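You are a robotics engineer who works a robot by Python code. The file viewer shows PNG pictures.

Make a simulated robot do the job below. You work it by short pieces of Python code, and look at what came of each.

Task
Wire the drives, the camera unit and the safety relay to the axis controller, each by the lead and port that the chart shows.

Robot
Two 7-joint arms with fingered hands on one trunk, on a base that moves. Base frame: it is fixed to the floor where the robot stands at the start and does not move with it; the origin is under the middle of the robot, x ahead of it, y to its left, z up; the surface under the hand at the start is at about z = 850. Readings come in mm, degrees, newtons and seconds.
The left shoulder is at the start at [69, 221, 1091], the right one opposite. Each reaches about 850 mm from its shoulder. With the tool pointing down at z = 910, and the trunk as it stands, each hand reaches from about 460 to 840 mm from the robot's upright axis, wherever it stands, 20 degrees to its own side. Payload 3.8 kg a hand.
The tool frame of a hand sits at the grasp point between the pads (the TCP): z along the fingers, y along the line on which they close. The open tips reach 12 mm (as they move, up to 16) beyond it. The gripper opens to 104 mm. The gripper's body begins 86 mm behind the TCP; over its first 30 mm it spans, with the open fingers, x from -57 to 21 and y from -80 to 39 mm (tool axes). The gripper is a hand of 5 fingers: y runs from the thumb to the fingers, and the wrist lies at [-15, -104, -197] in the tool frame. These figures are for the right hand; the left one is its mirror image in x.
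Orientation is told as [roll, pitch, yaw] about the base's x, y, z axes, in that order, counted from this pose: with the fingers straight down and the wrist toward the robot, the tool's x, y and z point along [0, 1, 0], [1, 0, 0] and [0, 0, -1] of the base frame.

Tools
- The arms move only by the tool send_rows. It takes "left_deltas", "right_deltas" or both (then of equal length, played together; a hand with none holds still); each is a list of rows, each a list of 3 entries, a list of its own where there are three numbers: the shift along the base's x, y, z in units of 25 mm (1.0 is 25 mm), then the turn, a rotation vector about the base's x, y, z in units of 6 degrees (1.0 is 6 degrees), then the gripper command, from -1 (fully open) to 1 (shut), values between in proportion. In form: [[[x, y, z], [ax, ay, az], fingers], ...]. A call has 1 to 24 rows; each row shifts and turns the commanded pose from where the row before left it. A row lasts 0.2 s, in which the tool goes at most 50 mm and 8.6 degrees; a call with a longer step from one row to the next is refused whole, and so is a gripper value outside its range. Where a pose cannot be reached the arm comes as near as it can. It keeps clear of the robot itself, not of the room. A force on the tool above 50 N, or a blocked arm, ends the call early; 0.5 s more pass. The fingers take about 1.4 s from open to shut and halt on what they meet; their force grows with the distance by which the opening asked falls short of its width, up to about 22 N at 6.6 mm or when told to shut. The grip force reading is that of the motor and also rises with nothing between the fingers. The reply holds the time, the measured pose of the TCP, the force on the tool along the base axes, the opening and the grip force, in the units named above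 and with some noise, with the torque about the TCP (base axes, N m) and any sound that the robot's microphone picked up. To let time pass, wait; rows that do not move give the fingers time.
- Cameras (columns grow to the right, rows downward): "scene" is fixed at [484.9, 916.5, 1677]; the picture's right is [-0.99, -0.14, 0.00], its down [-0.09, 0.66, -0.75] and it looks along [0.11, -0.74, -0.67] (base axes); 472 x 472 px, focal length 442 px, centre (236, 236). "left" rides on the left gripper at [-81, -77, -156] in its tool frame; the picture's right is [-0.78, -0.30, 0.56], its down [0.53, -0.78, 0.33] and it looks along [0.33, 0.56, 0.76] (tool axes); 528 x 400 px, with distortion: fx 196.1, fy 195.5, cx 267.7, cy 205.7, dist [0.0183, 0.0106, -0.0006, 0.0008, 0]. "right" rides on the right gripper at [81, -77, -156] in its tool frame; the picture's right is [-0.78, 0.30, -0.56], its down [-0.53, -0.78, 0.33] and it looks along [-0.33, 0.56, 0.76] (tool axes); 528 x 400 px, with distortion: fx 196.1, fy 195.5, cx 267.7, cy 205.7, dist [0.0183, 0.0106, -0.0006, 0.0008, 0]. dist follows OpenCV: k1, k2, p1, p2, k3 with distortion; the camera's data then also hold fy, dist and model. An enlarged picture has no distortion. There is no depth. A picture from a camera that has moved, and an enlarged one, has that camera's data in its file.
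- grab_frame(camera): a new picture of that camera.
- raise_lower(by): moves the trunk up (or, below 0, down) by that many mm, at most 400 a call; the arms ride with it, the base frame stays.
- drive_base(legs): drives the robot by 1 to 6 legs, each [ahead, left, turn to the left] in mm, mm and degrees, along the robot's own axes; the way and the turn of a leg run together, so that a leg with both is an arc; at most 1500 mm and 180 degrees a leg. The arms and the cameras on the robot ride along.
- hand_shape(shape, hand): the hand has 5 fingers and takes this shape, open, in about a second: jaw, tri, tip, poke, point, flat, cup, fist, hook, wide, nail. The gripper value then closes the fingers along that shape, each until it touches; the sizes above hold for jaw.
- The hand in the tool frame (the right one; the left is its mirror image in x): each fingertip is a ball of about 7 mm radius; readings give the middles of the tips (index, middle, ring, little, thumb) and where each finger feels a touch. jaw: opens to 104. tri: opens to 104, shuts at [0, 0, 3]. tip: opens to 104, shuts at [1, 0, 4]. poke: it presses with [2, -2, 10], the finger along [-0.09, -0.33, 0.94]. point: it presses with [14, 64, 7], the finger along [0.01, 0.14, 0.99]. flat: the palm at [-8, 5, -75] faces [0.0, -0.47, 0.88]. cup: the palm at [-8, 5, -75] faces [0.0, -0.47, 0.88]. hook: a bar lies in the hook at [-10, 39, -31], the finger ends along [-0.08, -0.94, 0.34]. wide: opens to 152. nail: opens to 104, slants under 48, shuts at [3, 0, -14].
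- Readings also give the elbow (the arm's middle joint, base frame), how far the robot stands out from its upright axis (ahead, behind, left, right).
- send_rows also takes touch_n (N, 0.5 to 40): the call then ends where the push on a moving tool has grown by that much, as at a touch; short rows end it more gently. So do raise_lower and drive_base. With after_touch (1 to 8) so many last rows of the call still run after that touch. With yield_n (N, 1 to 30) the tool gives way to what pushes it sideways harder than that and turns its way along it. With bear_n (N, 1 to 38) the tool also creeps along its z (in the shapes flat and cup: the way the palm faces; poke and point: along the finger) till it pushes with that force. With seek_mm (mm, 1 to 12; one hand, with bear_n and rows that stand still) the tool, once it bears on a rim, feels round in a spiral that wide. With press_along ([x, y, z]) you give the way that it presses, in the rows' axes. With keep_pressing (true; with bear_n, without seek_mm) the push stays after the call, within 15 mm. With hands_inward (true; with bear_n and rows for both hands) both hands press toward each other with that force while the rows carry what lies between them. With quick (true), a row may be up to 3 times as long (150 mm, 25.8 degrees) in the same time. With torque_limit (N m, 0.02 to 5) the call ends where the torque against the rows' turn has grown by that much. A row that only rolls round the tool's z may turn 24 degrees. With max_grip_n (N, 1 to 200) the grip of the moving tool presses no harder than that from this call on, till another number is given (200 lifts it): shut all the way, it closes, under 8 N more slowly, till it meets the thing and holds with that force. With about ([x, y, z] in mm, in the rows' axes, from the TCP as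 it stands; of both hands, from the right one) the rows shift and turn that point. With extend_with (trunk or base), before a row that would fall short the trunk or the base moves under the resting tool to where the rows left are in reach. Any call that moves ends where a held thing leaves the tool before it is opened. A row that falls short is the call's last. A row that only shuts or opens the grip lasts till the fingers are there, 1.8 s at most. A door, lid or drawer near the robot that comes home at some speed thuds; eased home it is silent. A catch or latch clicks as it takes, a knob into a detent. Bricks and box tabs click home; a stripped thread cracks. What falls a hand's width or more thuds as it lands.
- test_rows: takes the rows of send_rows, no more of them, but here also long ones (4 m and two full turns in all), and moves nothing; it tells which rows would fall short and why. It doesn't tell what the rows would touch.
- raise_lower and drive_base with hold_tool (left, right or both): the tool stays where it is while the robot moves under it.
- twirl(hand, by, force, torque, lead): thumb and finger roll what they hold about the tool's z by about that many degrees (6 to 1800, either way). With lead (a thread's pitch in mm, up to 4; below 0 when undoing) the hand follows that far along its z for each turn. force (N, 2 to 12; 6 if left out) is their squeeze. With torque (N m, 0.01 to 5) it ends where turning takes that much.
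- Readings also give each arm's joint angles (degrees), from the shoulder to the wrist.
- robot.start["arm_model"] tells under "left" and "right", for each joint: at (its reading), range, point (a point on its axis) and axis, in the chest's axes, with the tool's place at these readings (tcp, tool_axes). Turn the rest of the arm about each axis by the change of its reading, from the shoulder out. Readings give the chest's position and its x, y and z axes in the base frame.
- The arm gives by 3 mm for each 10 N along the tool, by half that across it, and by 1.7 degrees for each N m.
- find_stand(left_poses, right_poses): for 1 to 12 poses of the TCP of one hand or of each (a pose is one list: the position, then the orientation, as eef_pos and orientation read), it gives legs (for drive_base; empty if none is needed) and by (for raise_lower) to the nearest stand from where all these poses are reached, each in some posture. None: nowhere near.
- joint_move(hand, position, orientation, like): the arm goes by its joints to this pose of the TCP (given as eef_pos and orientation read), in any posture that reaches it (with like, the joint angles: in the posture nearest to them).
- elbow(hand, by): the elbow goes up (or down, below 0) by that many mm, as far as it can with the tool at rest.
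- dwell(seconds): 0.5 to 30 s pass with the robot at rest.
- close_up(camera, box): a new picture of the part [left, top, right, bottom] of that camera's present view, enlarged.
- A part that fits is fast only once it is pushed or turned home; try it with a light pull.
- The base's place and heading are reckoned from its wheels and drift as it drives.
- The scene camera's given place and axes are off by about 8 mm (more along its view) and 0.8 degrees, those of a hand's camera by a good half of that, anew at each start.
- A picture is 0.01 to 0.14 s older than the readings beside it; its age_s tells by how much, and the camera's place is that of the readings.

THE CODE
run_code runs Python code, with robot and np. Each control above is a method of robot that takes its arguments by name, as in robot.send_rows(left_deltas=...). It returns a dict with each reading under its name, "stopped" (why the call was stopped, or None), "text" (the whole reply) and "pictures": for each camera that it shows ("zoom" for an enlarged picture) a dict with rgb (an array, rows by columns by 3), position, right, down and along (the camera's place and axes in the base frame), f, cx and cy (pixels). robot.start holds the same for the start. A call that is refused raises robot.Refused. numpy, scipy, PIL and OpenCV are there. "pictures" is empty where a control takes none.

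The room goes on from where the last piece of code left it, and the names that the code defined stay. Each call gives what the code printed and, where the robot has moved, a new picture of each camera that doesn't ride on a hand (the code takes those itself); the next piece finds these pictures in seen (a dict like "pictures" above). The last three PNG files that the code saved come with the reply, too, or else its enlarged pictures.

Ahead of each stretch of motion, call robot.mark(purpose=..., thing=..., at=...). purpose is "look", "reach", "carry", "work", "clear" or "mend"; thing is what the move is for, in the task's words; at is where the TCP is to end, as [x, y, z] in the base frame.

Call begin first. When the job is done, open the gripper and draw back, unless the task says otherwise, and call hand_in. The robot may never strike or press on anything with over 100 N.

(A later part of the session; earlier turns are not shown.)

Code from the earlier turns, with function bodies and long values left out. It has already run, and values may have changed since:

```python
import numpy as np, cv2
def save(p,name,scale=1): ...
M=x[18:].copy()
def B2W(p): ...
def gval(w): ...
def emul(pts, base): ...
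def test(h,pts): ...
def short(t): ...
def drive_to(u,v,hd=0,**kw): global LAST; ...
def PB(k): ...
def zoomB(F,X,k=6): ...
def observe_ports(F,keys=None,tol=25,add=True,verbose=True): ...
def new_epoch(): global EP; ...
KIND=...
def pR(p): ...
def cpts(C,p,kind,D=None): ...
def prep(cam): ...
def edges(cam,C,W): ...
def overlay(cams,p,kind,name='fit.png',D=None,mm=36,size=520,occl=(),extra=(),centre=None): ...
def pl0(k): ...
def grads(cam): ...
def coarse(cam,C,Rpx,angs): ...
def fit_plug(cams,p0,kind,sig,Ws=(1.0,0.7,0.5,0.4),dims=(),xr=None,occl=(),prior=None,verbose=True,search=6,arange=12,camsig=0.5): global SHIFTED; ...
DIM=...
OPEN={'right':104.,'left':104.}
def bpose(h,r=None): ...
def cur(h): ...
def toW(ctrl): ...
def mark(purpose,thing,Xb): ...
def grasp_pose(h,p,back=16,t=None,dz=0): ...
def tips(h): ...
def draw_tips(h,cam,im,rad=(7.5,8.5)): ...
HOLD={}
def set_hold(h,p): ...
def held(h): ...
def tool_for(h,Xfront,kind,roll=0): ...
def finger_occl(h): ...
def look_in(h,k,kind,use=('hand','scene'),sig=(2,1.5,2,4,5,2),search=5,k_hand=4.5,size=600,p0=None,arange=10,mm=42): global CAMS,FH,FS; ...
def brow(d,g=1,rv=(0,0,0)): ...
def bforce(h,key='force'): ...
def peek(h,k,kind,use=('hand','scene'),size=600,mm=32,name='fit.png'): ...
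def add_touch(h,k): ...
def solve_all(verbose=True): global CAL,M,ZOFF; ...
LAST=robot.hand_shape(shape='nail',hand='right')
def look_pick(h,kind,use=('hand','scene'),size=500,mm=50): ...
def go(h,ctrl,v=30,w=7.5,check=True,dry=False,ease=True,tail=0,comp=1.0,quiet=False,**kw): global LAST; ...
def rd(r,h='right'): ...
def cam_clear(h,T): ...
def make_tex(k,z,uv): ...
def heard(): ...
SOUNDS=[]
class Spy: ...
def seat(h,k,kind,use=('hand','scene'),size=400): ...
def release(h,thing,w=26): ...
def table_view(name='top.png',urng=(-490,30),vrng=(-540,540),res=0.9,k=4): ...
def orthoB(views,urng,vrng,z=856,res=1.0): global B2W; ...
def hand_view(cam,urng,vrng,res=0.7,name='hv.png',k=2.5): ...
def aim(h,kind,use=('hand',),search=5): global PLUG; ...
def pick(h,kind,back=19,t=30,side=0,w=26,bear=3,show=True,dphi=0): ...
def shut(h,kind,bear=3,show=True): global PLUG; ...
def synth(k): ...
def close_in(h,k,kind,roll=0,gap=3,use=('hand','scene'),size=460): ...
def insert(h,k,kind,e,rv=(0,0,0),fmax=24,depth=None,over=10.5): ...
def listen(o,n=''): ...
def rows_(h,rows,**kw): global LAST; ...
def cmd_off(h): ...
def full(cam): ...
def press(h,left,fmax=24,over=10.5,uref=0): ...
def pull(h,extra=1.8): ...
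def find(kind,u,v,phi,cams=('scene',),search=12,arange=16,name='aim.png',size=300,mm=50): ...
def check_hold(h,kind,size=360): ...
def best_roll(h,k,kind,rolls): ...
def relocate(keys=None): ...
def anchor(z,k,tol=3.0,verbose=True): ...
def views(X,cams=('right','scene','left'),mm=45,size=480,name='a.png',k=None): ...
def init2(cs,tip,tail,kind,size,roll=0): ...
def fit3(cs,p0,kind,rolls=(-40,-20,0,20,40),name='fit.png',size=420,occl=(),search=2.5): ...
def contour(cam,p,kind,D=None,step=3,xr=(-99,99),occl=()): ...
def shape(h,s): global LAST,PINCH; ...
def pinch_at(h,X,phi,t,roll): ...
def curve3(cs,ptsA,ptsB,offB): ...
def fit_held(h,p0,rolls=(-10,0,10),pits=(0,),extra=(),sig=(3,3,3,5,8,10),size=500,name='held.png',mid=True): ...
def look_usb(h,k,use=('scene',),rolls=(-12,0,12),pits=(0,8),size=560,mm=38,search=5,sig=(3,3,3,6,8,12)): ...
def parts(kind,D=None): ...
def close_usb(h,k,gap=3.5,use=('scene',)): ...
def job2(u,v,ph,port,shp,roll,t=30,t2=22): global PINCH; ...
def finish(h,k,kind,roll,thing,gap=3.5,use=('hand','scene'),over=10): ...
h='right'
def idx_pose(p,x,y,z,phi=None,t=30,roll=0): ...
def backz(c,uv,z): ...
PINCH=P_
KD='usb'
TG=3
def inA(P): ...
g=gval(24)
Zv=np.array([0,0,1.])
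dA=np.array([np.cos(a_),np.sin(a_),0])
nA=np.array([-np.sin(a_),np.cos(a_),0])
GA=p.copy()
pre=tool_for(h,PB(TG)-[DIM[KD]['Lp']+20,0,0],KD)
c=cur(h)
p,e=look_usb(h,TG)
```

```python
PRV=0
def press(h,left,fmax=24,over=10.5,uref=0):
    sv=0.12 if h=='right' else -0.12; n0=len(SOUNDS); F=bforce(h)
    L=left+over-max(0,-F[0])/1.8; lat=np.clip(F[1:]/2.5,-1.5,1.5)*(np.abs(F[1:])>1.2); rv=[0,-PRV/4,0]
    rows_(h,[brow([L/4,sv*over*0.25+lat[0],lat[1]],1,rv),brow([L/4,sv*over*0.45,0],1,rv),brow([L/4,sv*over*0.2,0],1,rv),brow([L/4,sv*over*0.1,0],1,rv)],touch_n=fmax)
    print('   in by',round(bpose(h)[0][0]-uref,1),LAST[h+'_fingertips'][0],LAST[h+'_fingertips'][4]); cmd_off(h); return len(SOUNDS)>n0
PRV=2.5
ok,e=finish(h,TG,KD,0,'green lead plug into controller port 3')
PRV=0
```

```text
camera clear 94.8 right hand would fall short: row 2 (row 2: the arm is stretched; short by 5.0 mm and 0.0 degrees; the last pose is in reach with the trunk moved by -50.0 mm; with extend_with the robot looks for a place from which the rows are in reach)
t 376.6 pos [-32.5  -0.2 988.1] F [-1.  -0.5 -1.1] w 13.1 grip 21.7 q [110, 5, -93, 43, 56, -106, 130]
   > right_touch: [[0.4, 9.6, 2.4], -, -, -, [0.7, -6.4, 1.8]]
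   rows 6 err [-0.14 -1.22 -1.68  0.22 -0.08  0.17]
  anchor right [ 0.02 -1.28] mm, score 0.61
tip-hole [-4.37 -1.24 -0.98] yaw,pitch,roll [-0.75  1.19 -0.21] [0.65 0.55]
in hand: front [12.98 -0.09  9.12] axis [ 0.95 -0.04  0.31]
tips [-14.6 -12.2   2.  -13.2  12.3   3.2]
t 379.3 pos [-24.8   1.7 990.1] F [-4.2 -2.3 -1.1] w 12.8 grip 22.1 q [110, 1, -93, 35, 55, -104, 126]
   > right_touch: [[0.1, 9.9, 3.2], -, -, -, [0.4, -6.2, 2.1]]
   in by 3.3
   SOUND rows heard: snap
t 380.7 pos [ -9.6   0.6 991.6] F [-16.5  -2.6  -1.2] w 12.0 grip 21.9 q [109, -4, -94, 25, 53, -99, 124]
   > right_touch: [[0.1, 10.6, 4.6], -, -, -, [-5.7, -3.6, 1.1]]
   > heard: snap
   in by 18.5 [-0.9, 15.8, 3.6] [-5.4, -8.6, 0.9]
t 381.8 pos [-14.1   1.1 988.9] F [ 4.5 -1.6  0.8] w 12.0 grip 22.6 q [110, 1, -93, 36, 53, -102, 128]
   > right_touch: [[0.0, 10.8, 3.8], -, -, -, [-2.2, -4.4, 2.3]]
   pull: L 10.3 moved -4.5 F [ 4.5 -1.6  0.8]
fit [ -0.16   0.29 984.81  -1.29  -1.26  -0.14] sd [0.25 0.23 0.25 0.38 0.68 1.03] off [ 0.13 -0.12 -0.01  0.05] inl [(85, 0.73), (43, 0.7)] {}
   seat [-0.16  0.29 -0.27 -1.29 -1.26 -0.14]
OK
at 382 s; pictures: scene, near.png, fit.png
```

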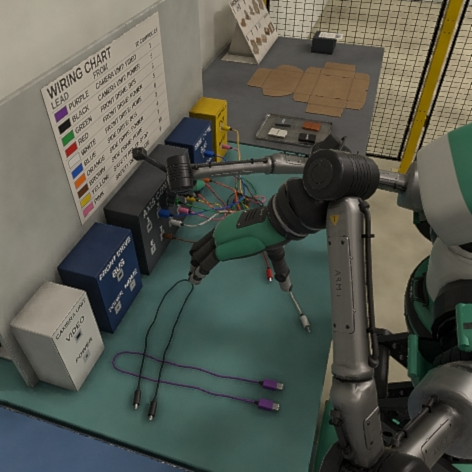

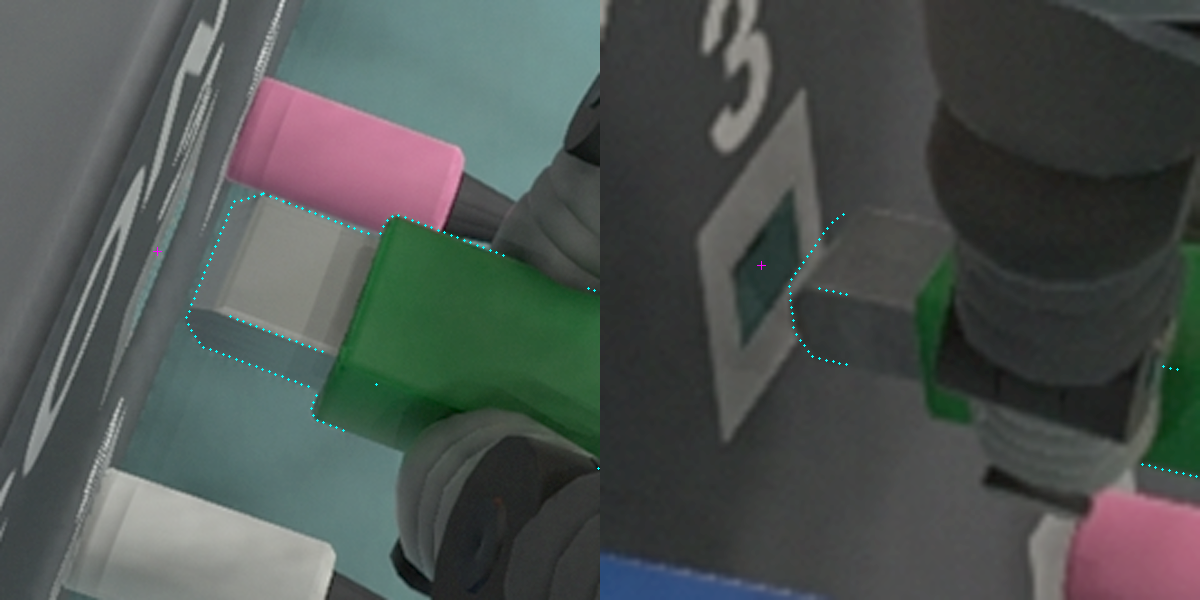

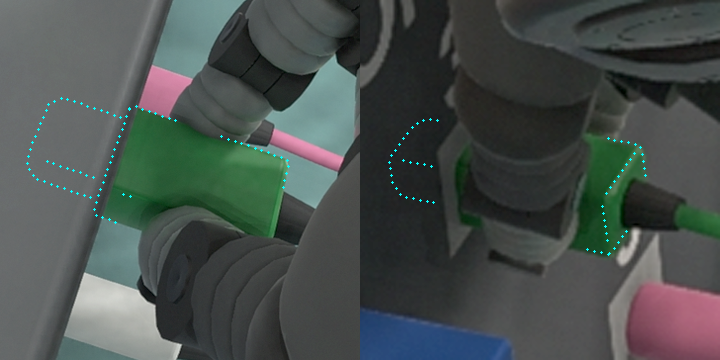

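```python
table_view(name='top.png',vrng=(-300,520),res=0.75)
WB=find('jack',-410,172,120,cams=('scene',),search=14,arange=16,name=None)
R1=find('barrel',-282,40,105,cams=('scene',),search=16,arange=20,name=None)
K1=find('barrel',-120,458,107,cams=('scene','left'),search=8,arange=10,name=None)
K2=find('barrel',-160,468,103,cams=('scene','left'),search=8,arange=10,name=None)
U1=find('usb',-367,393,180,cams=('scene','left'),search=8,arange=10,name=None)
U2=find('usb',-365,350,183,cams=('scene','left'),search=8,arange=10,name=None)
print(KIND, LAST['robot x, y, heading'])
```

```text
fit [-410.63  186.95  857.25  121.53    0.4    -0.  ] sd [0.21 0.41 0.4  0.25 0.46 0.5 ] off [-0.    0.01] inl [(123, 0.95)] {}
fit [-294.46   70.02  857.23  110.08    0.33   -0.  ] sd [0.24 0.49 0.4  0.31 0.46 0.5 ] off [0.   0.02] inl [(93, 0.86)] {}
fit [-126.19  470.25  856.98  109.87    0.44   -0.09] sd [0.26 0.26 0.39 0.22 0.44 0.5 ] off [-0.01  0.07  1.17 -0.24] inl [(138, 0.49), (74, 0.85)] {}
fit [-163.69  482.08  857.    103.26    0.34   -0.04] sd [0.25 0.26 0.39 0.22 0.46 0.5 ] off [-0.01  0.06  1.27 -0.27] inl [(141, 0.55), (76, 0.8)] {}
fit [-381.66  393.33  856.46  182.82   -0.6    -0.72] sd [0.2  0.27 0.38 0.18 0.35 0.32] off [ 0.04  0.04  1.01 -0.48] inl [(212, 0.76), (174, 0.71)] {}
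fit [-379.2   349.4   856.51  183.18   -0.09   -1.25] sd [0.21 0.29 0.38 0.19 0.35 0.33] off [ 0.02  0.05  1.03 -0.54] inl [(203, 0.78), (138, 0.78)] {}
{'brown': 'jack', 'pink': 'jack', 'yellow': 'jack', 'white': 'jack', 'black': 'barrel', 'red': 'barrel', 'orange': 'barrel', 'green': 'usb', 'blue': 'usb', 'purple': 'usb'} [76.9, 326.2, -9.9]
at 382 s; pictures: top.png
```

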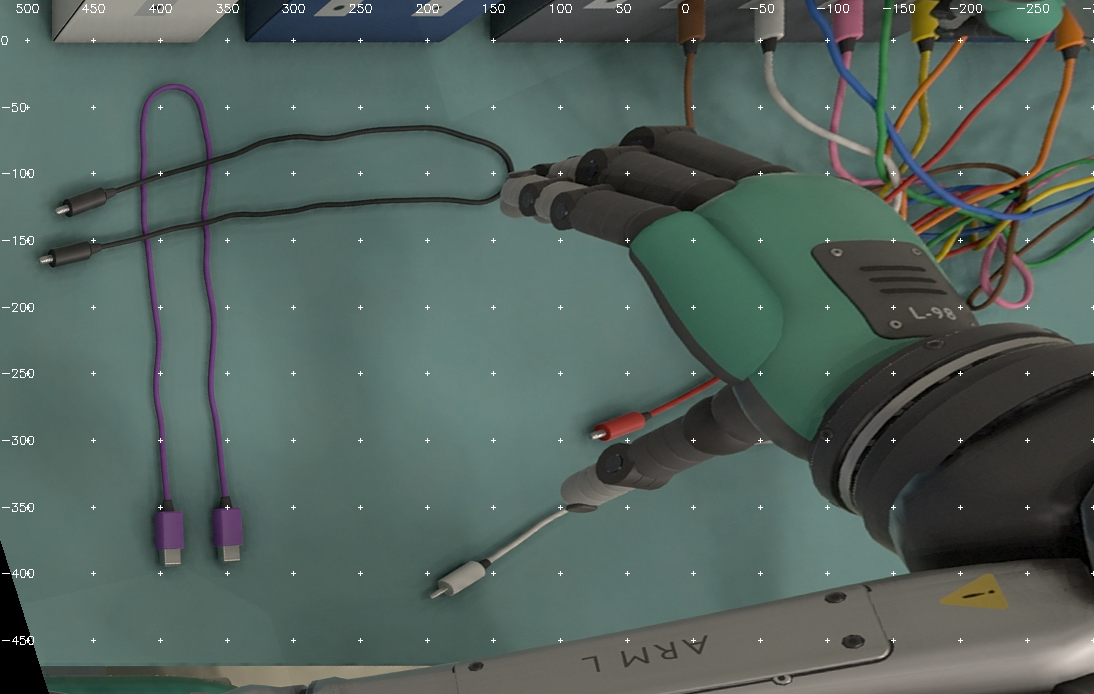

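```python
P_=PINCH
jobs={'whiteB>fH':(-401,171,121.5,'fH','nail',10,30,23),'red>fP':(-288,53,110,'fP','nail',8,30,20),'black1>cP':(-120,453,110,'cP','nail',8,30,22),'black2>6':(-160,464,103,6,'nail',4,30,22),'black2>cP':(-160,464,103,'cP','nail',8,30,22),'black1>6':(-120,453,110,6,'nail',4,30,22),
 'purple1>cV':(-364,394,183,'cV','tip',0,30,26),'purple2>1':(-361,350,183,1,'tip',0,30,26),'green>fB':(-195,-125,130,'fB','tip',0,22,22)}
for vr in (440,500,540,580):
    print('v_r',vr)
    for nm,(u,v,ph,port,shp,ro,t,t2) in jobs.items():
        pts=job2(u,v,ph,port,shp,ro,t,t2); st=[[-150,vr-330,1020,10,24,0],[(u-150)/2,(v+vr-330)/2,990,ph/2,t,0]]
        r=short(test(h,toW([np.r_[q,0] for q in emul(st+pts,(*B2W([-738,vr,0])[:2],M[2]))]))) if False else None
        e=[np.r_[q[0],q[1]-(vr-154),q[2:6],0] for q in np.array(st+pts,float)]
        r=short(test(h,toW(e))); print('  ',nm,r[:150].replace('right hand would fall short: ',''))
PINCH=P_
```

```text
v_r 440
   whiteB>fH every row is in reach
   red>fP every row is in reach
   black1>cP row 8 (row 8: the arm is stretched; short by 31.0 mm and 0.0 degrees; the last pose is in reach with the trunk moved by -
   black2>6 every row is in reach
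   black2>cP row 8 (row 8: joint 2 at its end (1 is at the shoulder); short by 29.0 mm and 0.0 degrees; the last pose is in reach with
   black1>6 every row is in reach
   purple1>cV row 8 (row 8: joint 2 at its end (1 is at the shoulder); short by 27.0 mm and 0.0 degrees; no clear posture reaches the l
   purple2>1 every row is in reach
   green>fB row 3, 4, 5, 6 (row 3: the arm is stretched; short by 25.0 mm and 12.0 degrees; another posture of the arm reaches the la
v_r 500
   whiteB>fH every row is in reach
   red>fP every row is in reach
   black1>cP row 8 (row 8: the arm is stretched; short by 4.0 mm and 0.0 degrees; another posture of the arm reaches the last pose; wi
   black2>6 every row is in reach
   black2>cP every row is in reach
   black1>6 every row is in reach
   purple1>cV every row is in reach
   purple2>1 every row is in reach
   green>fB row 3, 4, 5, 6 (row 3: the arm is stretched; short by 56.0 mm and 22.0 degrees; another posture of the arm reaches the la
v_r 540
   whiteB>fH every row is in reach
   red>fP every row is in reach
   black1>cP every row is in reach
   black2>6 every row is in reach
   black2>cP every row is in reach
   black1>6 every row is in reach
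   purple1>cV every row is in reach
   purple2>1 every row is in reach
   green>fB row 3, 4, 5, 6 (row 3: the arm is stretched; short by 81.0 mm and 28.0 degrees; another posture of the arm reaches the la
v_r 580
   whiteB>fH every row is in reach
   red>fP every row is in reach
   black1>cP every row is in reach
   black2>6 every row is in reach
   black2>cP every row is in reach
   black1>6 every row is in reach
   purple1>cV every row is in reach
   purple2>1 every row is in reach
   green>fB row 3, 4, 5, 6 (row 3: the arm is stretched; short by 106.0 mm and 34.0 degrees; another posture of the arm reaches the l
at 382 s; pictures: scene
```

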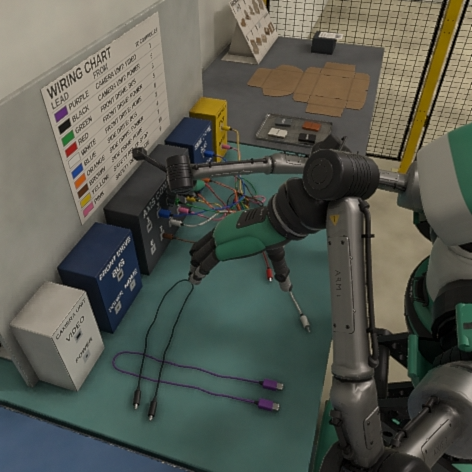

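```python
F=full('left'); save(F['rgb'],'l.png',2); print(F['position'],F['along']); print({k:v for k,v in LAST.items() if 'stands' in k or 'chest' in k or 'elbow' in k}); print(cur('left'))
```

```text
[-391.46  326.03 1376.52] [ 0.55  0.33 -0.76]
{'left_elbow': [361.5, 745.1, 1179.9], 'right_elbow': [393.2, 69.7, 1132.7], 'stands out': [737.0, 358.0, 537.0, 306.0], 'chest position': [104.1, 319.0, 1101.9], 'chest axes': [[0.9649, -0.1664, -0.203], [0.17, 0.9854, 0.0003], [0.2, -0.0348, 0.9792]]}
[-318.81  407.65 1228.7   -89.84    0.1    -0.2   104.  ]
at 382 s; pictures: l.png
```

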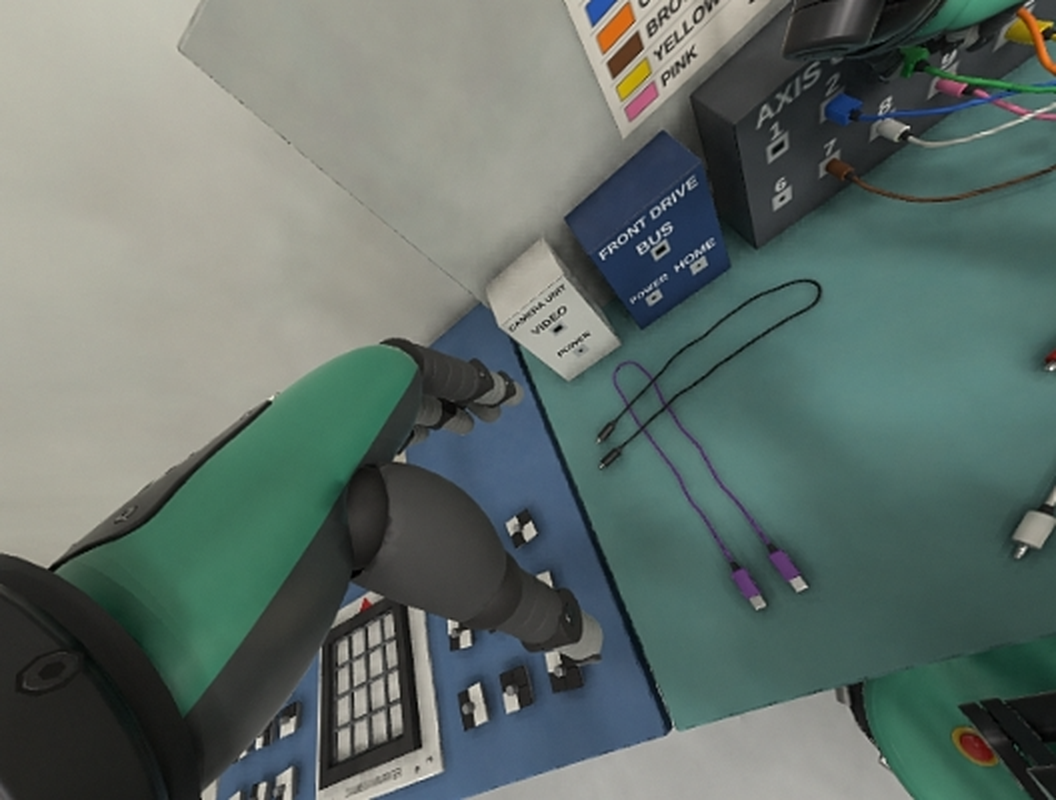

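```python
release(h,'green lead plug',w=30)
c=cur(h); mark('reach','black lead plug',grasp_pose(h,K2,18.5,30))
go(h,[np.r_[c[:3]+[-14,0,28],c[3:6],34],[-95,15,1042,20,24,0,60],[-165,55,1000,70,28,0,104]])
drive_to(-738,550)
shape(h,'nail')
TG=None; relocate()
print(cur(h)); save(full(h)['rgb'],'r.png',2); save(full('left')['rgb'],'l.png',2)
```

```text
t 382.8 pos [-12.7   2.5 990. ] F [-0.2  0.6 -0.1] w 28.4 grip 0.1 q [110, 0, -93, 34, 53, -102, 128]
t 385.7 pos [-165.6   55.   999.8] F [0.3 0.5 0. ] w 101.1 grip 0.0 q [109, 53, -86, 115, 63, -69, 97]
   rows 13 err [-0.65 -0.03 -0.2  -0.34  0.1   0.5 ]
leg [  0.08 395.72] 0.038565806212428555
None [142.8, 723.3, -10.3] [-740.99  556.75    0.  ]
t 389.5 pos [-166.7  452.6  999.9] F [ 0.7 -0.3 -0.2] w 101.7 grip 0.1 q [109, 53, -86, 115, 63, -69, 97]
left [('fP', [8.7, -4.7]), ('cV', [9.0, -5.4]), ('cP', [7.2, -4.6])]
right [(1, [7.0, 1.4]), (6, [6.5, 0.5]), ('fB', [9.8, 0.4]), ('fH', [8.0, 0.1]), ('cV', [13.0, -0.2]), ('cP', [11.1, -0.8])]
rms 0.19 n 145 L [ 0.03 -0.19 -0.23  1.38 -1.27  8.32] R [-0.44  0.05 -0.22  3.61  0.29  1.55] S [ 0.68 -0.19  0.09  1.04 -1.53 -6.33] M [777.3   44.13  -9.91  -4.92] touch [-1.18 -0.28] bad []
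base [-741.94  559.68    0.  ] -0.39451936517740194
[-167.47  456.16  999.9    69.41   28.1     0.4   104.  ]
at 390 s; pictures: scene, r.png, l.png
```

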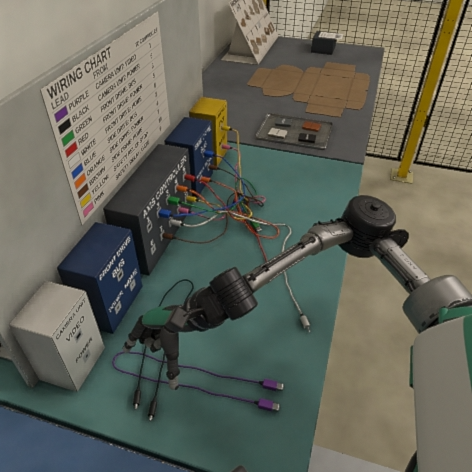

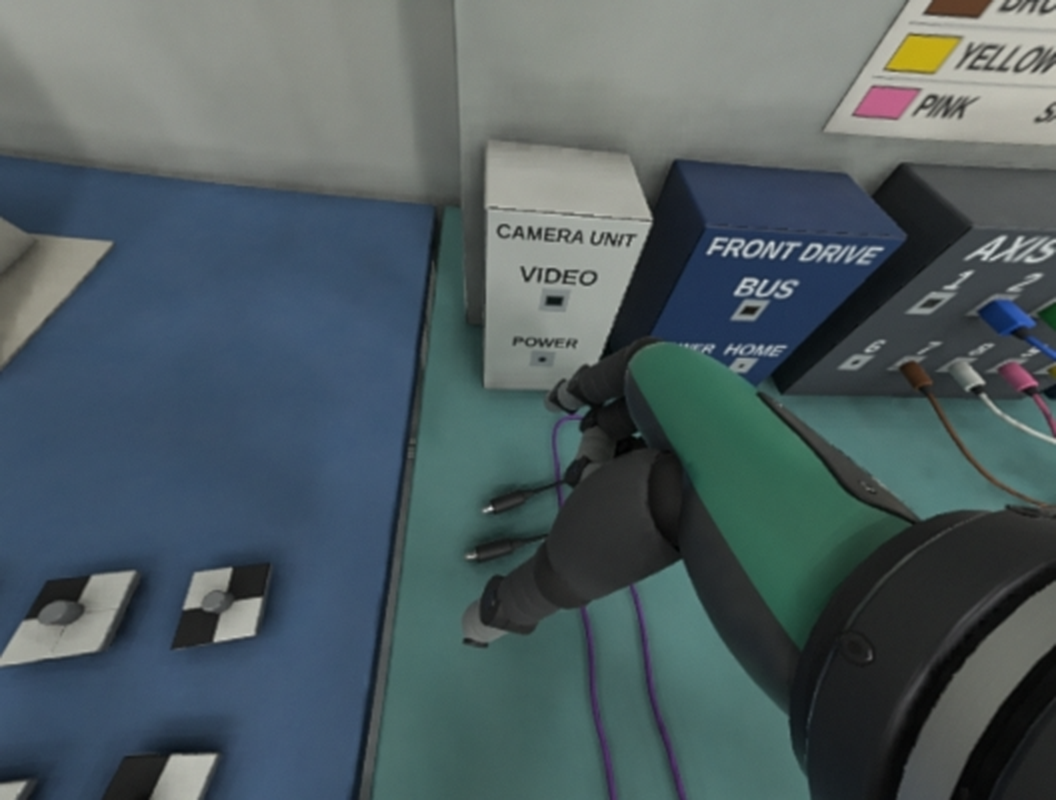

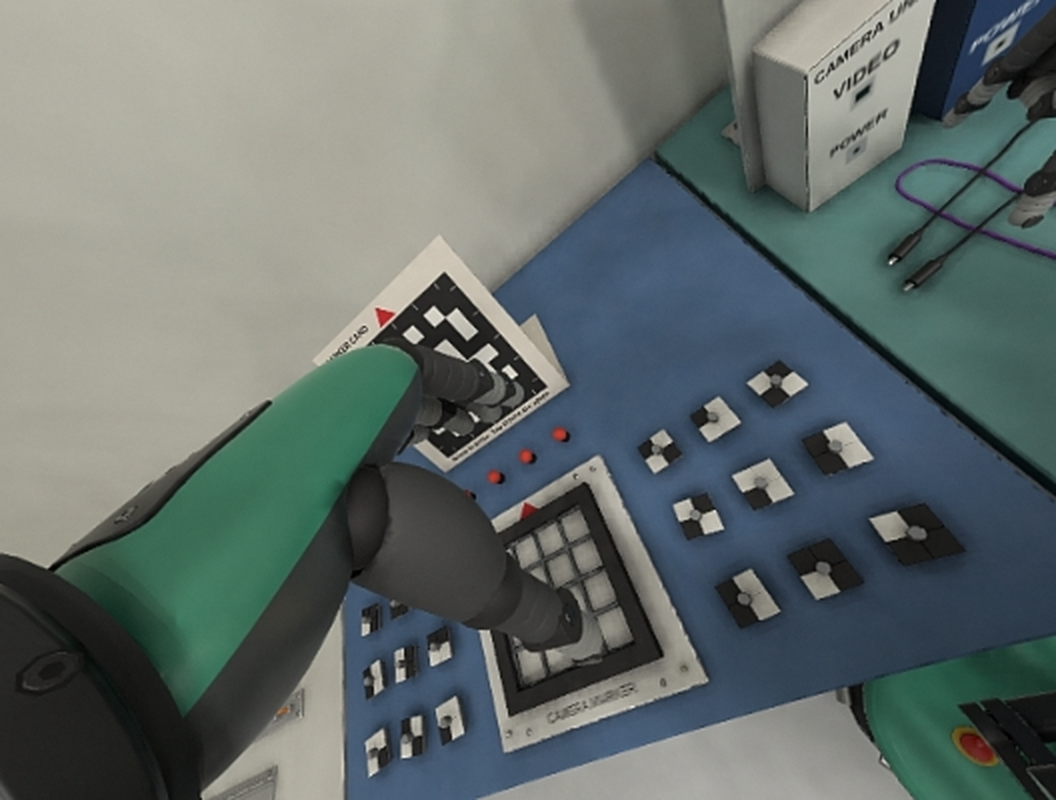

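```python
table_view(name='top.png',urng=(-450,30),vrng=(-460,260),res=0.6)
KD='barrel'; TG=6; PLUG=K2.copy()
G=grasp_pose(h,PLUG,18.5,30); mark('reach','black lead plug',G)
go(h,[np.r_[G[:2],G[2]+100,92,30,0,55],np.r_[G[:2],G[2]+62,G[3:6],28],np.r_[G[:2],G[2]+42,G[3:6],24]],v=20,tail=2)
aim(h,KD); print(PLUG)
```

```text
t 392.0 pos [-159.8  469.2  884.2] F [-0.4  0.2 -1. ] w 23.3 grip 0.1 q [94, 54, -88, 101, 85, -40, 44]
   > right_mean force: [-0.19, -0.02, -0.05]
   rows 10 err [ 0.31 -0.73 -1.3   0.04  0.    0.1 ]
fit [-162.7   481.17  856.75  102.63    0.21   -0.03] sd [0.18 0.14 0.39 0.36 0.47 0.5 ] off [-0.    0.01] inl [(87, 0.55)] {}
[-162.7   481.17  856.75  102.63    0.21   -0.03]
at 392 s; pictures: scene, top.png, aim.png
```

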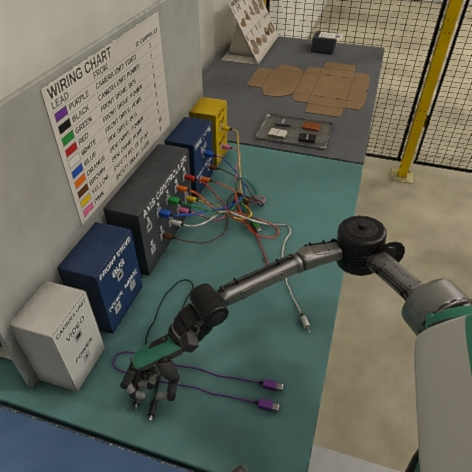

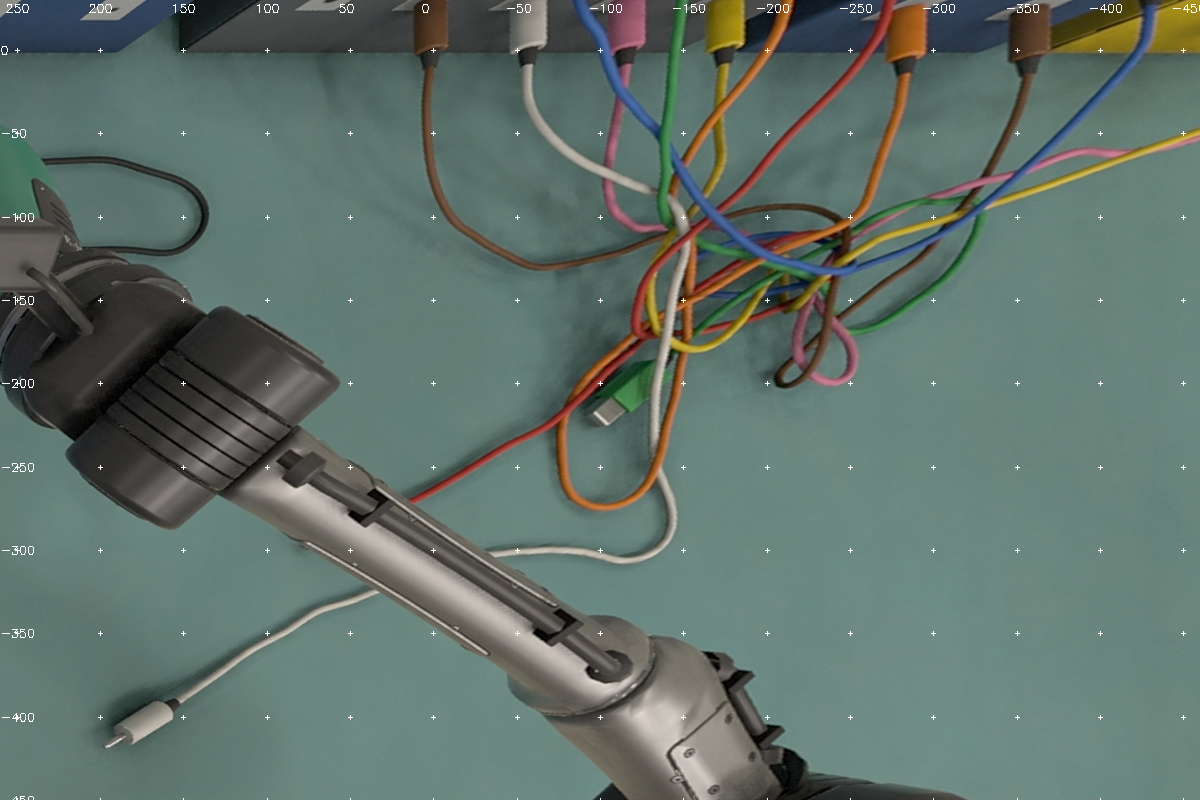

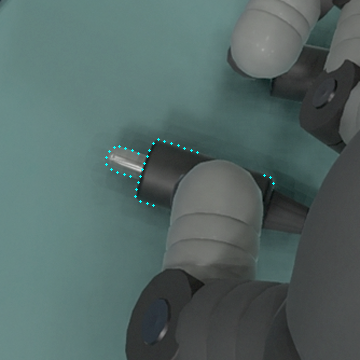

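```python
ok=pick(h,KD,back=18.5,t=30,side=2,w=24); print(ok,HOLD[h][0])
for k in (6,'cP'):
  for ro in (0,4,8):
    T=tool_for(h,PB(k),KD,ro); T[4]-=7; print(k,ro,T.round(1),round(cam_clear(h,T),1))
print(best_roll(h,6,KD,[8,4,0]))
```

```text
t 393.3 pos [-161.1  471.   854.3] F [-0.2  2.2  5. ] w 25.1 grip 0.1 q [91, 54, -89, 101, 81, -36, 46]
   > right_touch: [[-2.7, 34.9, -12.3], -, -, -, -]
   rows 4 err [ 0.08  2.45  1.04 -0.13  0.2  -0.6 ]
t 394.4 pos [-161.1  469.9  855.2] F [-0.1  1.3  1.5] w 23.5 grip 0.1 q [90, 54, -89, 101, 81, -36, 45]
   > right_touch: [[-3.0, 34.7, -14.6], -, -, -, -]
   > stopped in row 3 (right hand): touch as t
   tips in plug frame [-15.7 -18.3  11.1 -17.8  20.9  12.5]
   stopped high
False [12.98 -0.09  9.12]
6 0 [-15.2 110.5 914.7  -2.2  11.2  -0.2   0. ] 25.2
6 4 [-15.2 110.2 914.7  -2.2  11.1   3.8   0. ] 31.2
6 8 [-15.2 109.9 914.7  -2.2  10.9   7.8   0. ] 34.6
cP 0 [-15.2 425.5 904.7  -2.2  11.2  -0.2   0. ] 15.2
cP 4 [-15.2 425.2 904.7  -2.2  11.1   3.8   0. ] 21.2
cP 8 [-15.2 424.9 904.7  -2.2  10.9   7.8   0. ] 26.4
8 right hand would fall short: row 2 (row 2: the arm is stretched; short by 3.0 mm and 0.0 degrees; the last pose is in reach with the trunk moved by -5
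4 every row is in reach
4
at 395 s; pictures: scene
```

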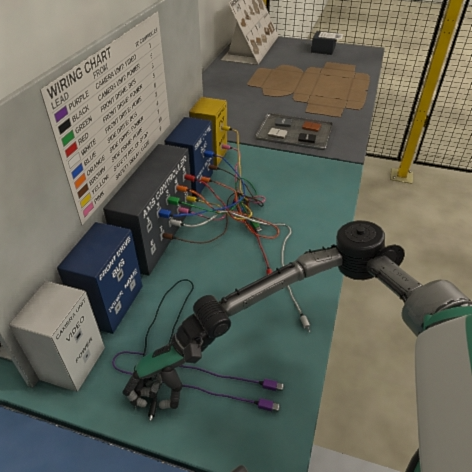

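```python
g=gval(24); n=np.r_[pR(PLUG)[:2,1],0]; d_=np.r_[pR(PLUG)[:2,0],0]
rows_(h,[brow(3*n+0.6*Zv-0.5*d_,g),brow(3*n-2.0*Zv-0.5*d_,g),brow(2*n-2.5*Zv,g),brow(1.5*n-2.5*Zv,g),brow(0.5*n-2.2*Zv,g),brow(-2*Zv,g),brow(-2*Zv,g)],touch_n=2.5)
T=(tips(h)[[0,4]]-PLUG[:3])@pR(PLUG); print(T)
F=full(h); Z=zoomB(F,PLUG[:3]-d_*10,k=4.5); Zs=zoomB(full('scene'),PLUG[:3],k=6)
overlay([Z,Zs],PLUG,KD,name='aim.png',size=560,mm=50,extra=[tips(h)[0],tips(h)[4]])
```

```text
t 396.1 pos [-168.1  467.3  854.6] F [-0.  -0.3  2.1] w 25.0 grip 0.1 q [90, 55, -89, 102, 80, -37, 46]
   > right_touch: [[-3.2, 37.2, -13.7], -, -, -, -]
   > stopped in row 4 (right hand): touch as t
[[-17.05 -11.91  11.03]
 [-18.64  28.2   12.11]]
at 396 s; pictures: scene, aim.png
```

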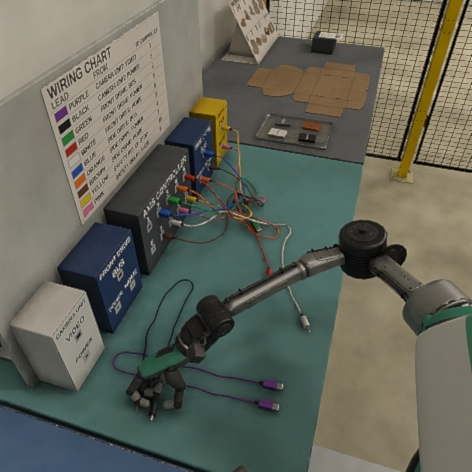

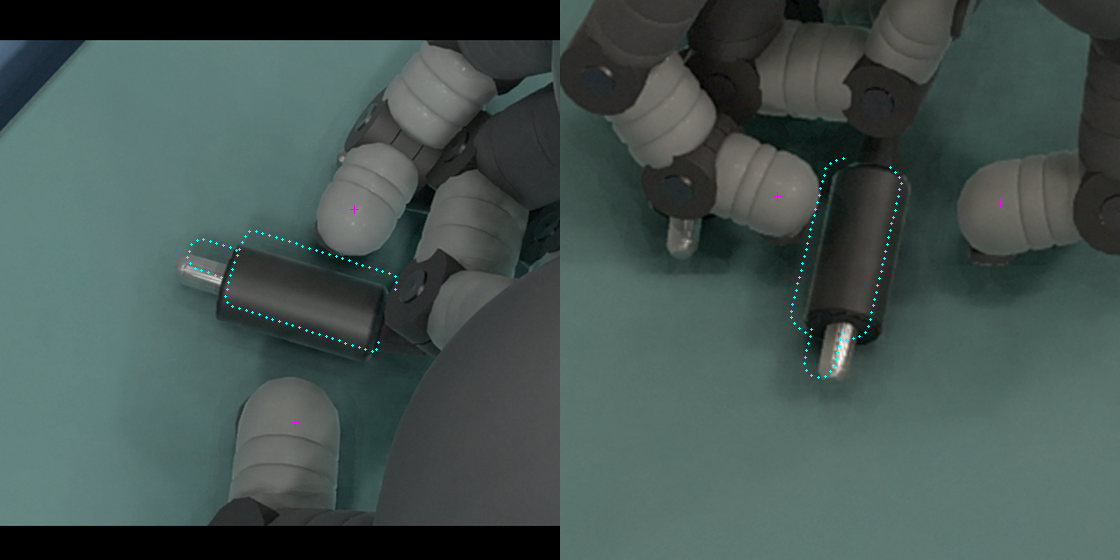

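```python
seq=np.array([(-12,10.2),(-11.3,13.2),(-8.5,13.0),(-5.5,11.8),(-2.5,9.5),(0.5,6.8),(3,4.3),(4.5,2.3),(4.5,0.3),(4.5,-1.7)])
rows_(h,[brow(n*a+Zv*b,g,[0,0,0.9 if 2<=i<=7 else 0]) for i,(a,b) in enumerate(np.diff(seq,axis=0))],touch_n=2.5)
p0=PLUG+np.r_[n*18,6,0,0]; F=full(h); Z=zoomB(F,p0[:3]-d_*10,k=4.5); Zs=zoomB(full('scene'),p0[:3],k=6)
PLUG,_=fit_plug([Z,Zs],p0,KD,[5,5,0.4,10,.5,.5],camsig=[0.1,1],occl=finger_occl(h),search=7,arange=12)
overlay(SHIFTED,PLUG,KD,name='aim.png',size=560,mm=50,extra=[tips(h)[0],tips(h)[4]])
T=(tips(h)[[0,4]]-PLUG[:3])@pR(PLUG); print(T,cur(h))
```

```text
t 397.9 pos [-174.   463.4  856.5] F [0.5 0.1 2.9] w 24.0 grip 0.0 q [90, 56, -88, 103, 83, -38, 42]
   > right_touch: [[-2.2, 13.2, -8.4], -, -, -, -]
   > stopped in row 6 (right hand): touch as t
fit [-169.02  479.22  856.56  103.01    0.07   -0.04] sd [0.2  0.15 0.37 0.3  0.46 0.5 ] off [ 0.01 -0.02  2.63  0.39] inl [(151, 0.56), (142, 0.1)] {}
[[-18.19 -10.86  13.95]
 [-21.22  28.08  14.22]] [-174.02  463.44  856.5   104.61   30.1    -0.2    24.  ]
at 398 s; pictures: scene, aim.png
```

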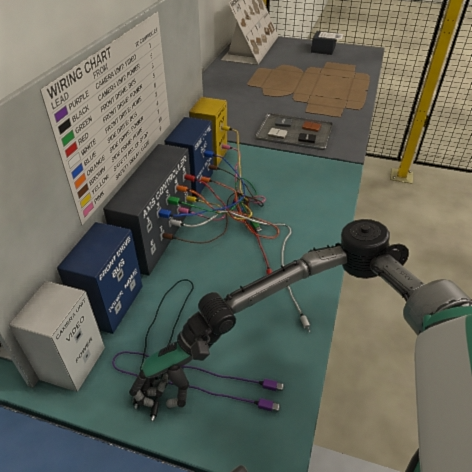

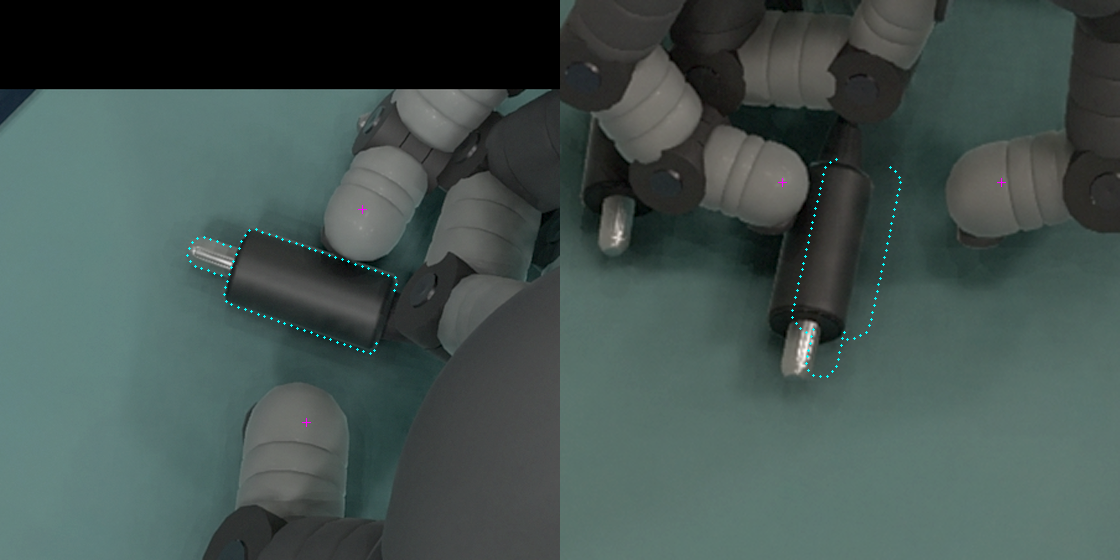

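```python
g=gval(44)
rows_(h,[brow(5*Zv,gval(28)),brow(5*Zv+2*n,gval(38)),brow(2*Zv+2*n,g),brow([0,0,0],g)]); OPEN[h]=44; print(LAST['right_fingertips'])
F=full(h); Z=zoomB(F,PLUG[:3]-d_*10,k=4.5); Zs=zoomB(full('scene'),PLUG[:3]-n*10,k=6)
PLUG,_=fit_plug([Z],PLUG-np.r_[n*2,0,0,0],KD,[5,5,0.4,10,.5,.5],camsig=[0.1],occl=finger_occl(h),search=5,arange=8)
overlay([Z,Zs],PLUG,KD,name='aim.png',size=560,mm=50,extra=[tips(h)[0],tips(h)[4]])
T=(tips(h)[[0,4]]-PLUG[:3])@pR(PLUG); print(T,cur(h))
```

```text
t 399.6 pos [-178.3  464.5  866.8] F [ 0.5  0.9 -0.2] w 43.7 grip 0.1 q [91, 56, -87, 104, 84, -39, 42]
[[0.9, 28.7, -13.6], [-8.4, -4.4, -46.5], [-24.5, -7.4, -55.1], [-35.6, -8.4, -62.5], [1.1, -30.0, -15.2]]
fit [-165.49  481.68  856.25  103.76   -0.06   -0.04] sd [0.21 0.16 0.38 0.31 0.46 0.5 ] off [-0.    0.01] inl [(156, 0.54)] {}
[[-19.07 -12.31  22.84]
 [-20.98  46.36  24.16]] [-178.27  464.52  866.8   105.01   30.1    -0.2    44.  ]
at 400 s; pictures: scene, aim.png
```

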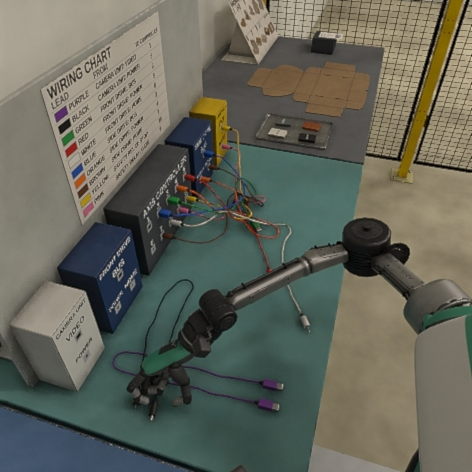

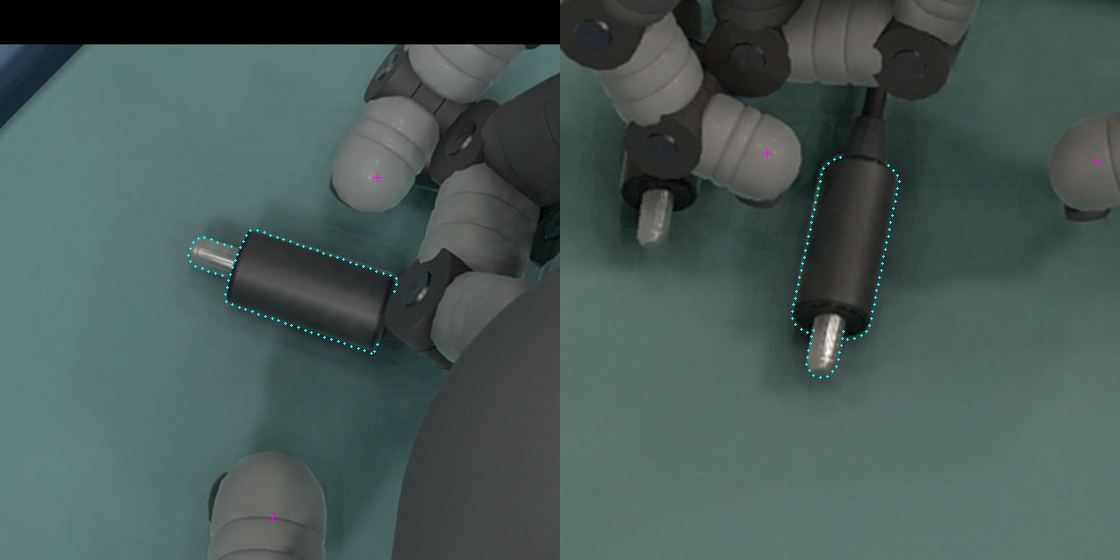

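```python
n=np.r_[pR(PLUG)[:2,1],0]; d_=np.r_[pR(PLUG)[:2,0],0]
rows_(h,[brow(5*d_-1.2*n-1*Zv,g),brow(5*d_-1.0*n-3*Zv,g),brow(2.5*d_-4*Zv,g),brow(-3.5*Zv,g),brow(-2.5*Zv,g),brow(-2*Zv,g)],touch_n=2.0)
T=(tips(h)[[0,4]]-PLUG[:3])@pR(PLUG); print(T)
if T[0,2]<9.5:
    g=gval(24); rows_(h,[brow(0.5*Zv,gval(36)),brow([0,0,0],gval(29)),brow([0,0,0],g)]); OPEN[h]=24
    p0=PLUG+np.r_[n*9,10,0,0]
else: p0=PLUG
F=full(h); Z=zoomB(F,p0[:3]-d_*10,k=4.5); Zs=zoomB(full('scene'),p0[:3]-n*10,k=6)
PLUG,_=fit_plug([Z],p0,KD,[5,5,0.4,10,.5,.5],camsig=[0.1],occl=finger_occl(h),search=7,arange=12)
overlay([Z,Zs],PLUG,KD,name='aim.png',size=560,mm=50,extra=[tips(h)[0],tips(h)[4]])
T=(tips(h)[[0,4]]-PLUG[:3])@pR(PLUG); print(T,cur(h))
```

```text
t 401.2 pos [-177.1  477.3  848.6] F [0.1 0.6 1.1] w 43.7 grip 0.1 q [89, 54, -88, 103, 81, -37, 44]
   > right_touch: [-, [-14.1, 13.0, -24.3], -, -, -]
[[ -6.9  -16.42   4.65]
 [ -8.81  42.25   5.97]]
t 402.9 pos [-177.8  477.7  852. ] F [ 0.6 -0.1 -1.1] w 23.4 grip 0.2 q [89, 55, -88, 103, 81, -37, 44]
   > right_mean force: [-0.28, 0.01, 0.07]
fit [-174.23  477.97  856.18  109.07   -0.26   -0.04] sd [0.2  0.14 0.38 0.31 0.47 0.5 ] off [0. 0.] inl [(151, 0.39)] {}
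[[ -4.76 -14.51   9.52]
 [ -3.22  23.28  10.38]] [-177.83  477.7   852.    105.01   30.1    -0.2    24.  ]
at 403 s; pictures: scene, aim.png
```

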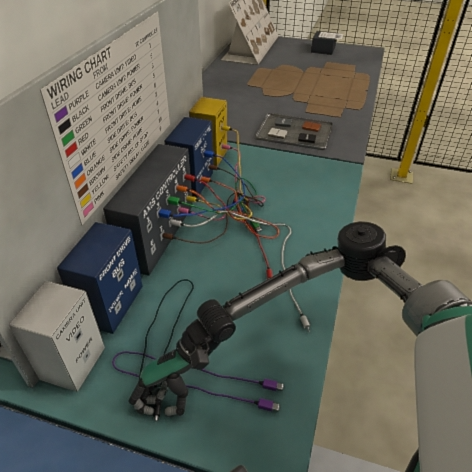

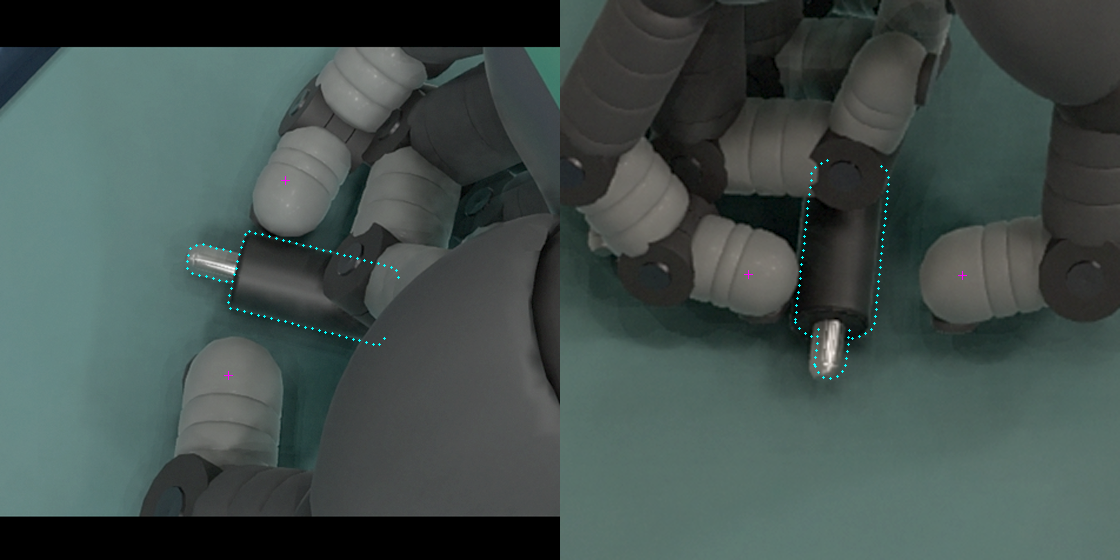

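```python
n=np.r_[pR(PLUG)[:2,1],0]; d_=np.r_[pR(PLUG)[:2,0],0]
seq=np.array([(-4.8,-14.5,9.5),(-9.5,-13.2,8),(-14.5,-12.2,6),(-18,-11.5,4),(-18,-11,2),(-18,-11,0),(-18,-11,-2)])
rows_(h,[brow(d_*a+n*b+Zv*c_z,g,[0,0,1.4 if i<3 else 0]) for i,(a,b,c_z) in enumerate(np.diff(seq,axis=0))],touch_n=2.5)
T=(tips(h)[[0,4]]-PLUG[:3])@pR(PLUG); print(T)
if T[:,2].mean()<4.5:
    ok=shut(h,KD,3,True); print(ok)
else:
    F=full(h); Z=zoomB(F,PLUG[:3]-d_*10,k=4.5); Zs=zoomB(full('scene'),PLUG[:3]-n*10,k=6); overlay([Z,Zs],PLUG,KD,name='aim.png',size=560,mm=50,extra=[tips(h)[0],tips(h)[4]])
```

```text
t 404.6 pos [-178.1  462.4  847.3] F [0.2 0.2 2.8] w 23.8 grip 0.1 q [88, 55, -86, 100, 90, -38, 31]
   > right_touch: [-, [-11.7, 7.0, -23.8], -, -, -]
   > stopped in row 6 (right hand): touch as t
[[-17.19 -10.6    3.28]
 [-19.25  29.81   4.81]]
t 408.6 pos [-178.6  464.3  844.4] F [-0.7 -0.1  3.7] w 11.9 grip 21.4 q [87, 55, -86, 100, 90, -38, 31]
   > right_mean force: [0.19, 0.46, 3.79]
   > right_touch: [[2.9, 9.1, -10.9], -, -, -, [4.2, -5.2, -11.0]]
   tips [3.3, 14.4, -15.2] [3.3, -8.8, -15.4]
fit [-179.05  475.67  856.05  109.39   -0.54   -0.05] sd [0.19 0.17 0.36 0.42 0.73 0.5 ] off [0.   0.01] inl [(114, 0.75)] {}
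   tips in plug frame [-15.7 -10.9   3.1 -15.7  12.3   3.1]
in hand: front [15.27  3.42 -4.6 ] axis [ 0.86 -0.01  0.51]
True
at 409 s; pictures: scene, held.png
```

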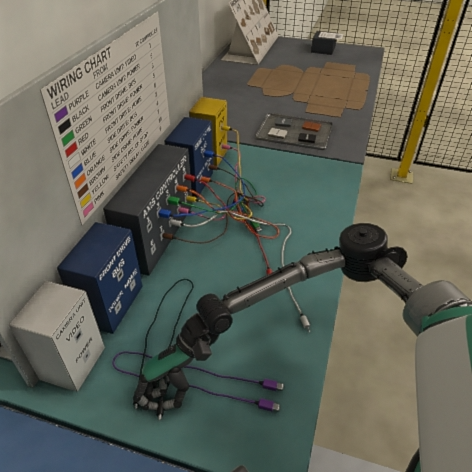

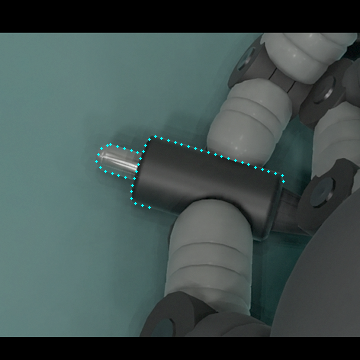

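```python
for ro in (0,4,8):
    T=tool_for(h,PB(6),KD,ro); T[4]-=7; E=T+[14,0,0,0,0,0]; print(ro,T.round(1),round(cam_clear(h,T),1),short(test(h,toW([[-150,200,950,30,25,0,0],np.r_[T-[30,0,0,0,0,0,0][:len(T)]],np.r_[T+[14,0,0,0,0,0,0][:len(T)]]])))[:120]) if False else None
```

```text
Traceback (most recent call last):
  File "code167", line 2, in <module>
    T=tool_for(h,PB(6),KD,ro); T[4]-=7; E=T+[14,0,0,0,0,0]; print(ro,T.round(1),round(cam_clear(h,T),1),short(test(h,toW([[-150,200,950,30,25,0,0],np.r_[T-[30,0,0,0,0,0,0][:len(T)]],np.r_[T+[14,0,0,0,0,0,0][:len(T)]]])))[:120]) if False else None
                                          ~^~~~~~~~~~~~~~~
ValueError: operands could not be broadcast together with shapes (7,) (6,)
at 409 s; pictures: none, as the robot has not moved
```

```python
for ro in (0,4,8):
  for dt in (5,12):
    T=tool_for(h,PB(6),KD,ro); T[4]-=dt; A=T.copy(); A[0]-=30; E=T.copy(); E[0]+=14
    print(ro,T.round(1),round(cam_clear(h,T),1),short(test(h,toW([[-150,200,950,30,25,0,0],A,E])))[:120])
```

```text
0 [-10.8 113.5 898.4  -0.3  25.5   0.    0. ] 19.8 every row is in reach
0 [-10.8 113.5 898.4  -0.3  18.5   0.    0. ] 15.9 every row is in reach
4 [-10.8 114.3 898.6  -0.3  25.5   4.    0. ] 26.1 every row is in reach
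4 [-10.8 114.3 898.6  -0.3  18.5   4.    0. ] 22.2 every row is in reach
8 [-10.8 115.1 899.   -0.3  25.5   8.    0. ] 31.7 every row is in reach
8 [-10.8 115.1 899.   -0.3  18.5   8.    0. ] 27.8 every row is in reach
at 409 s; pictures: scene
```

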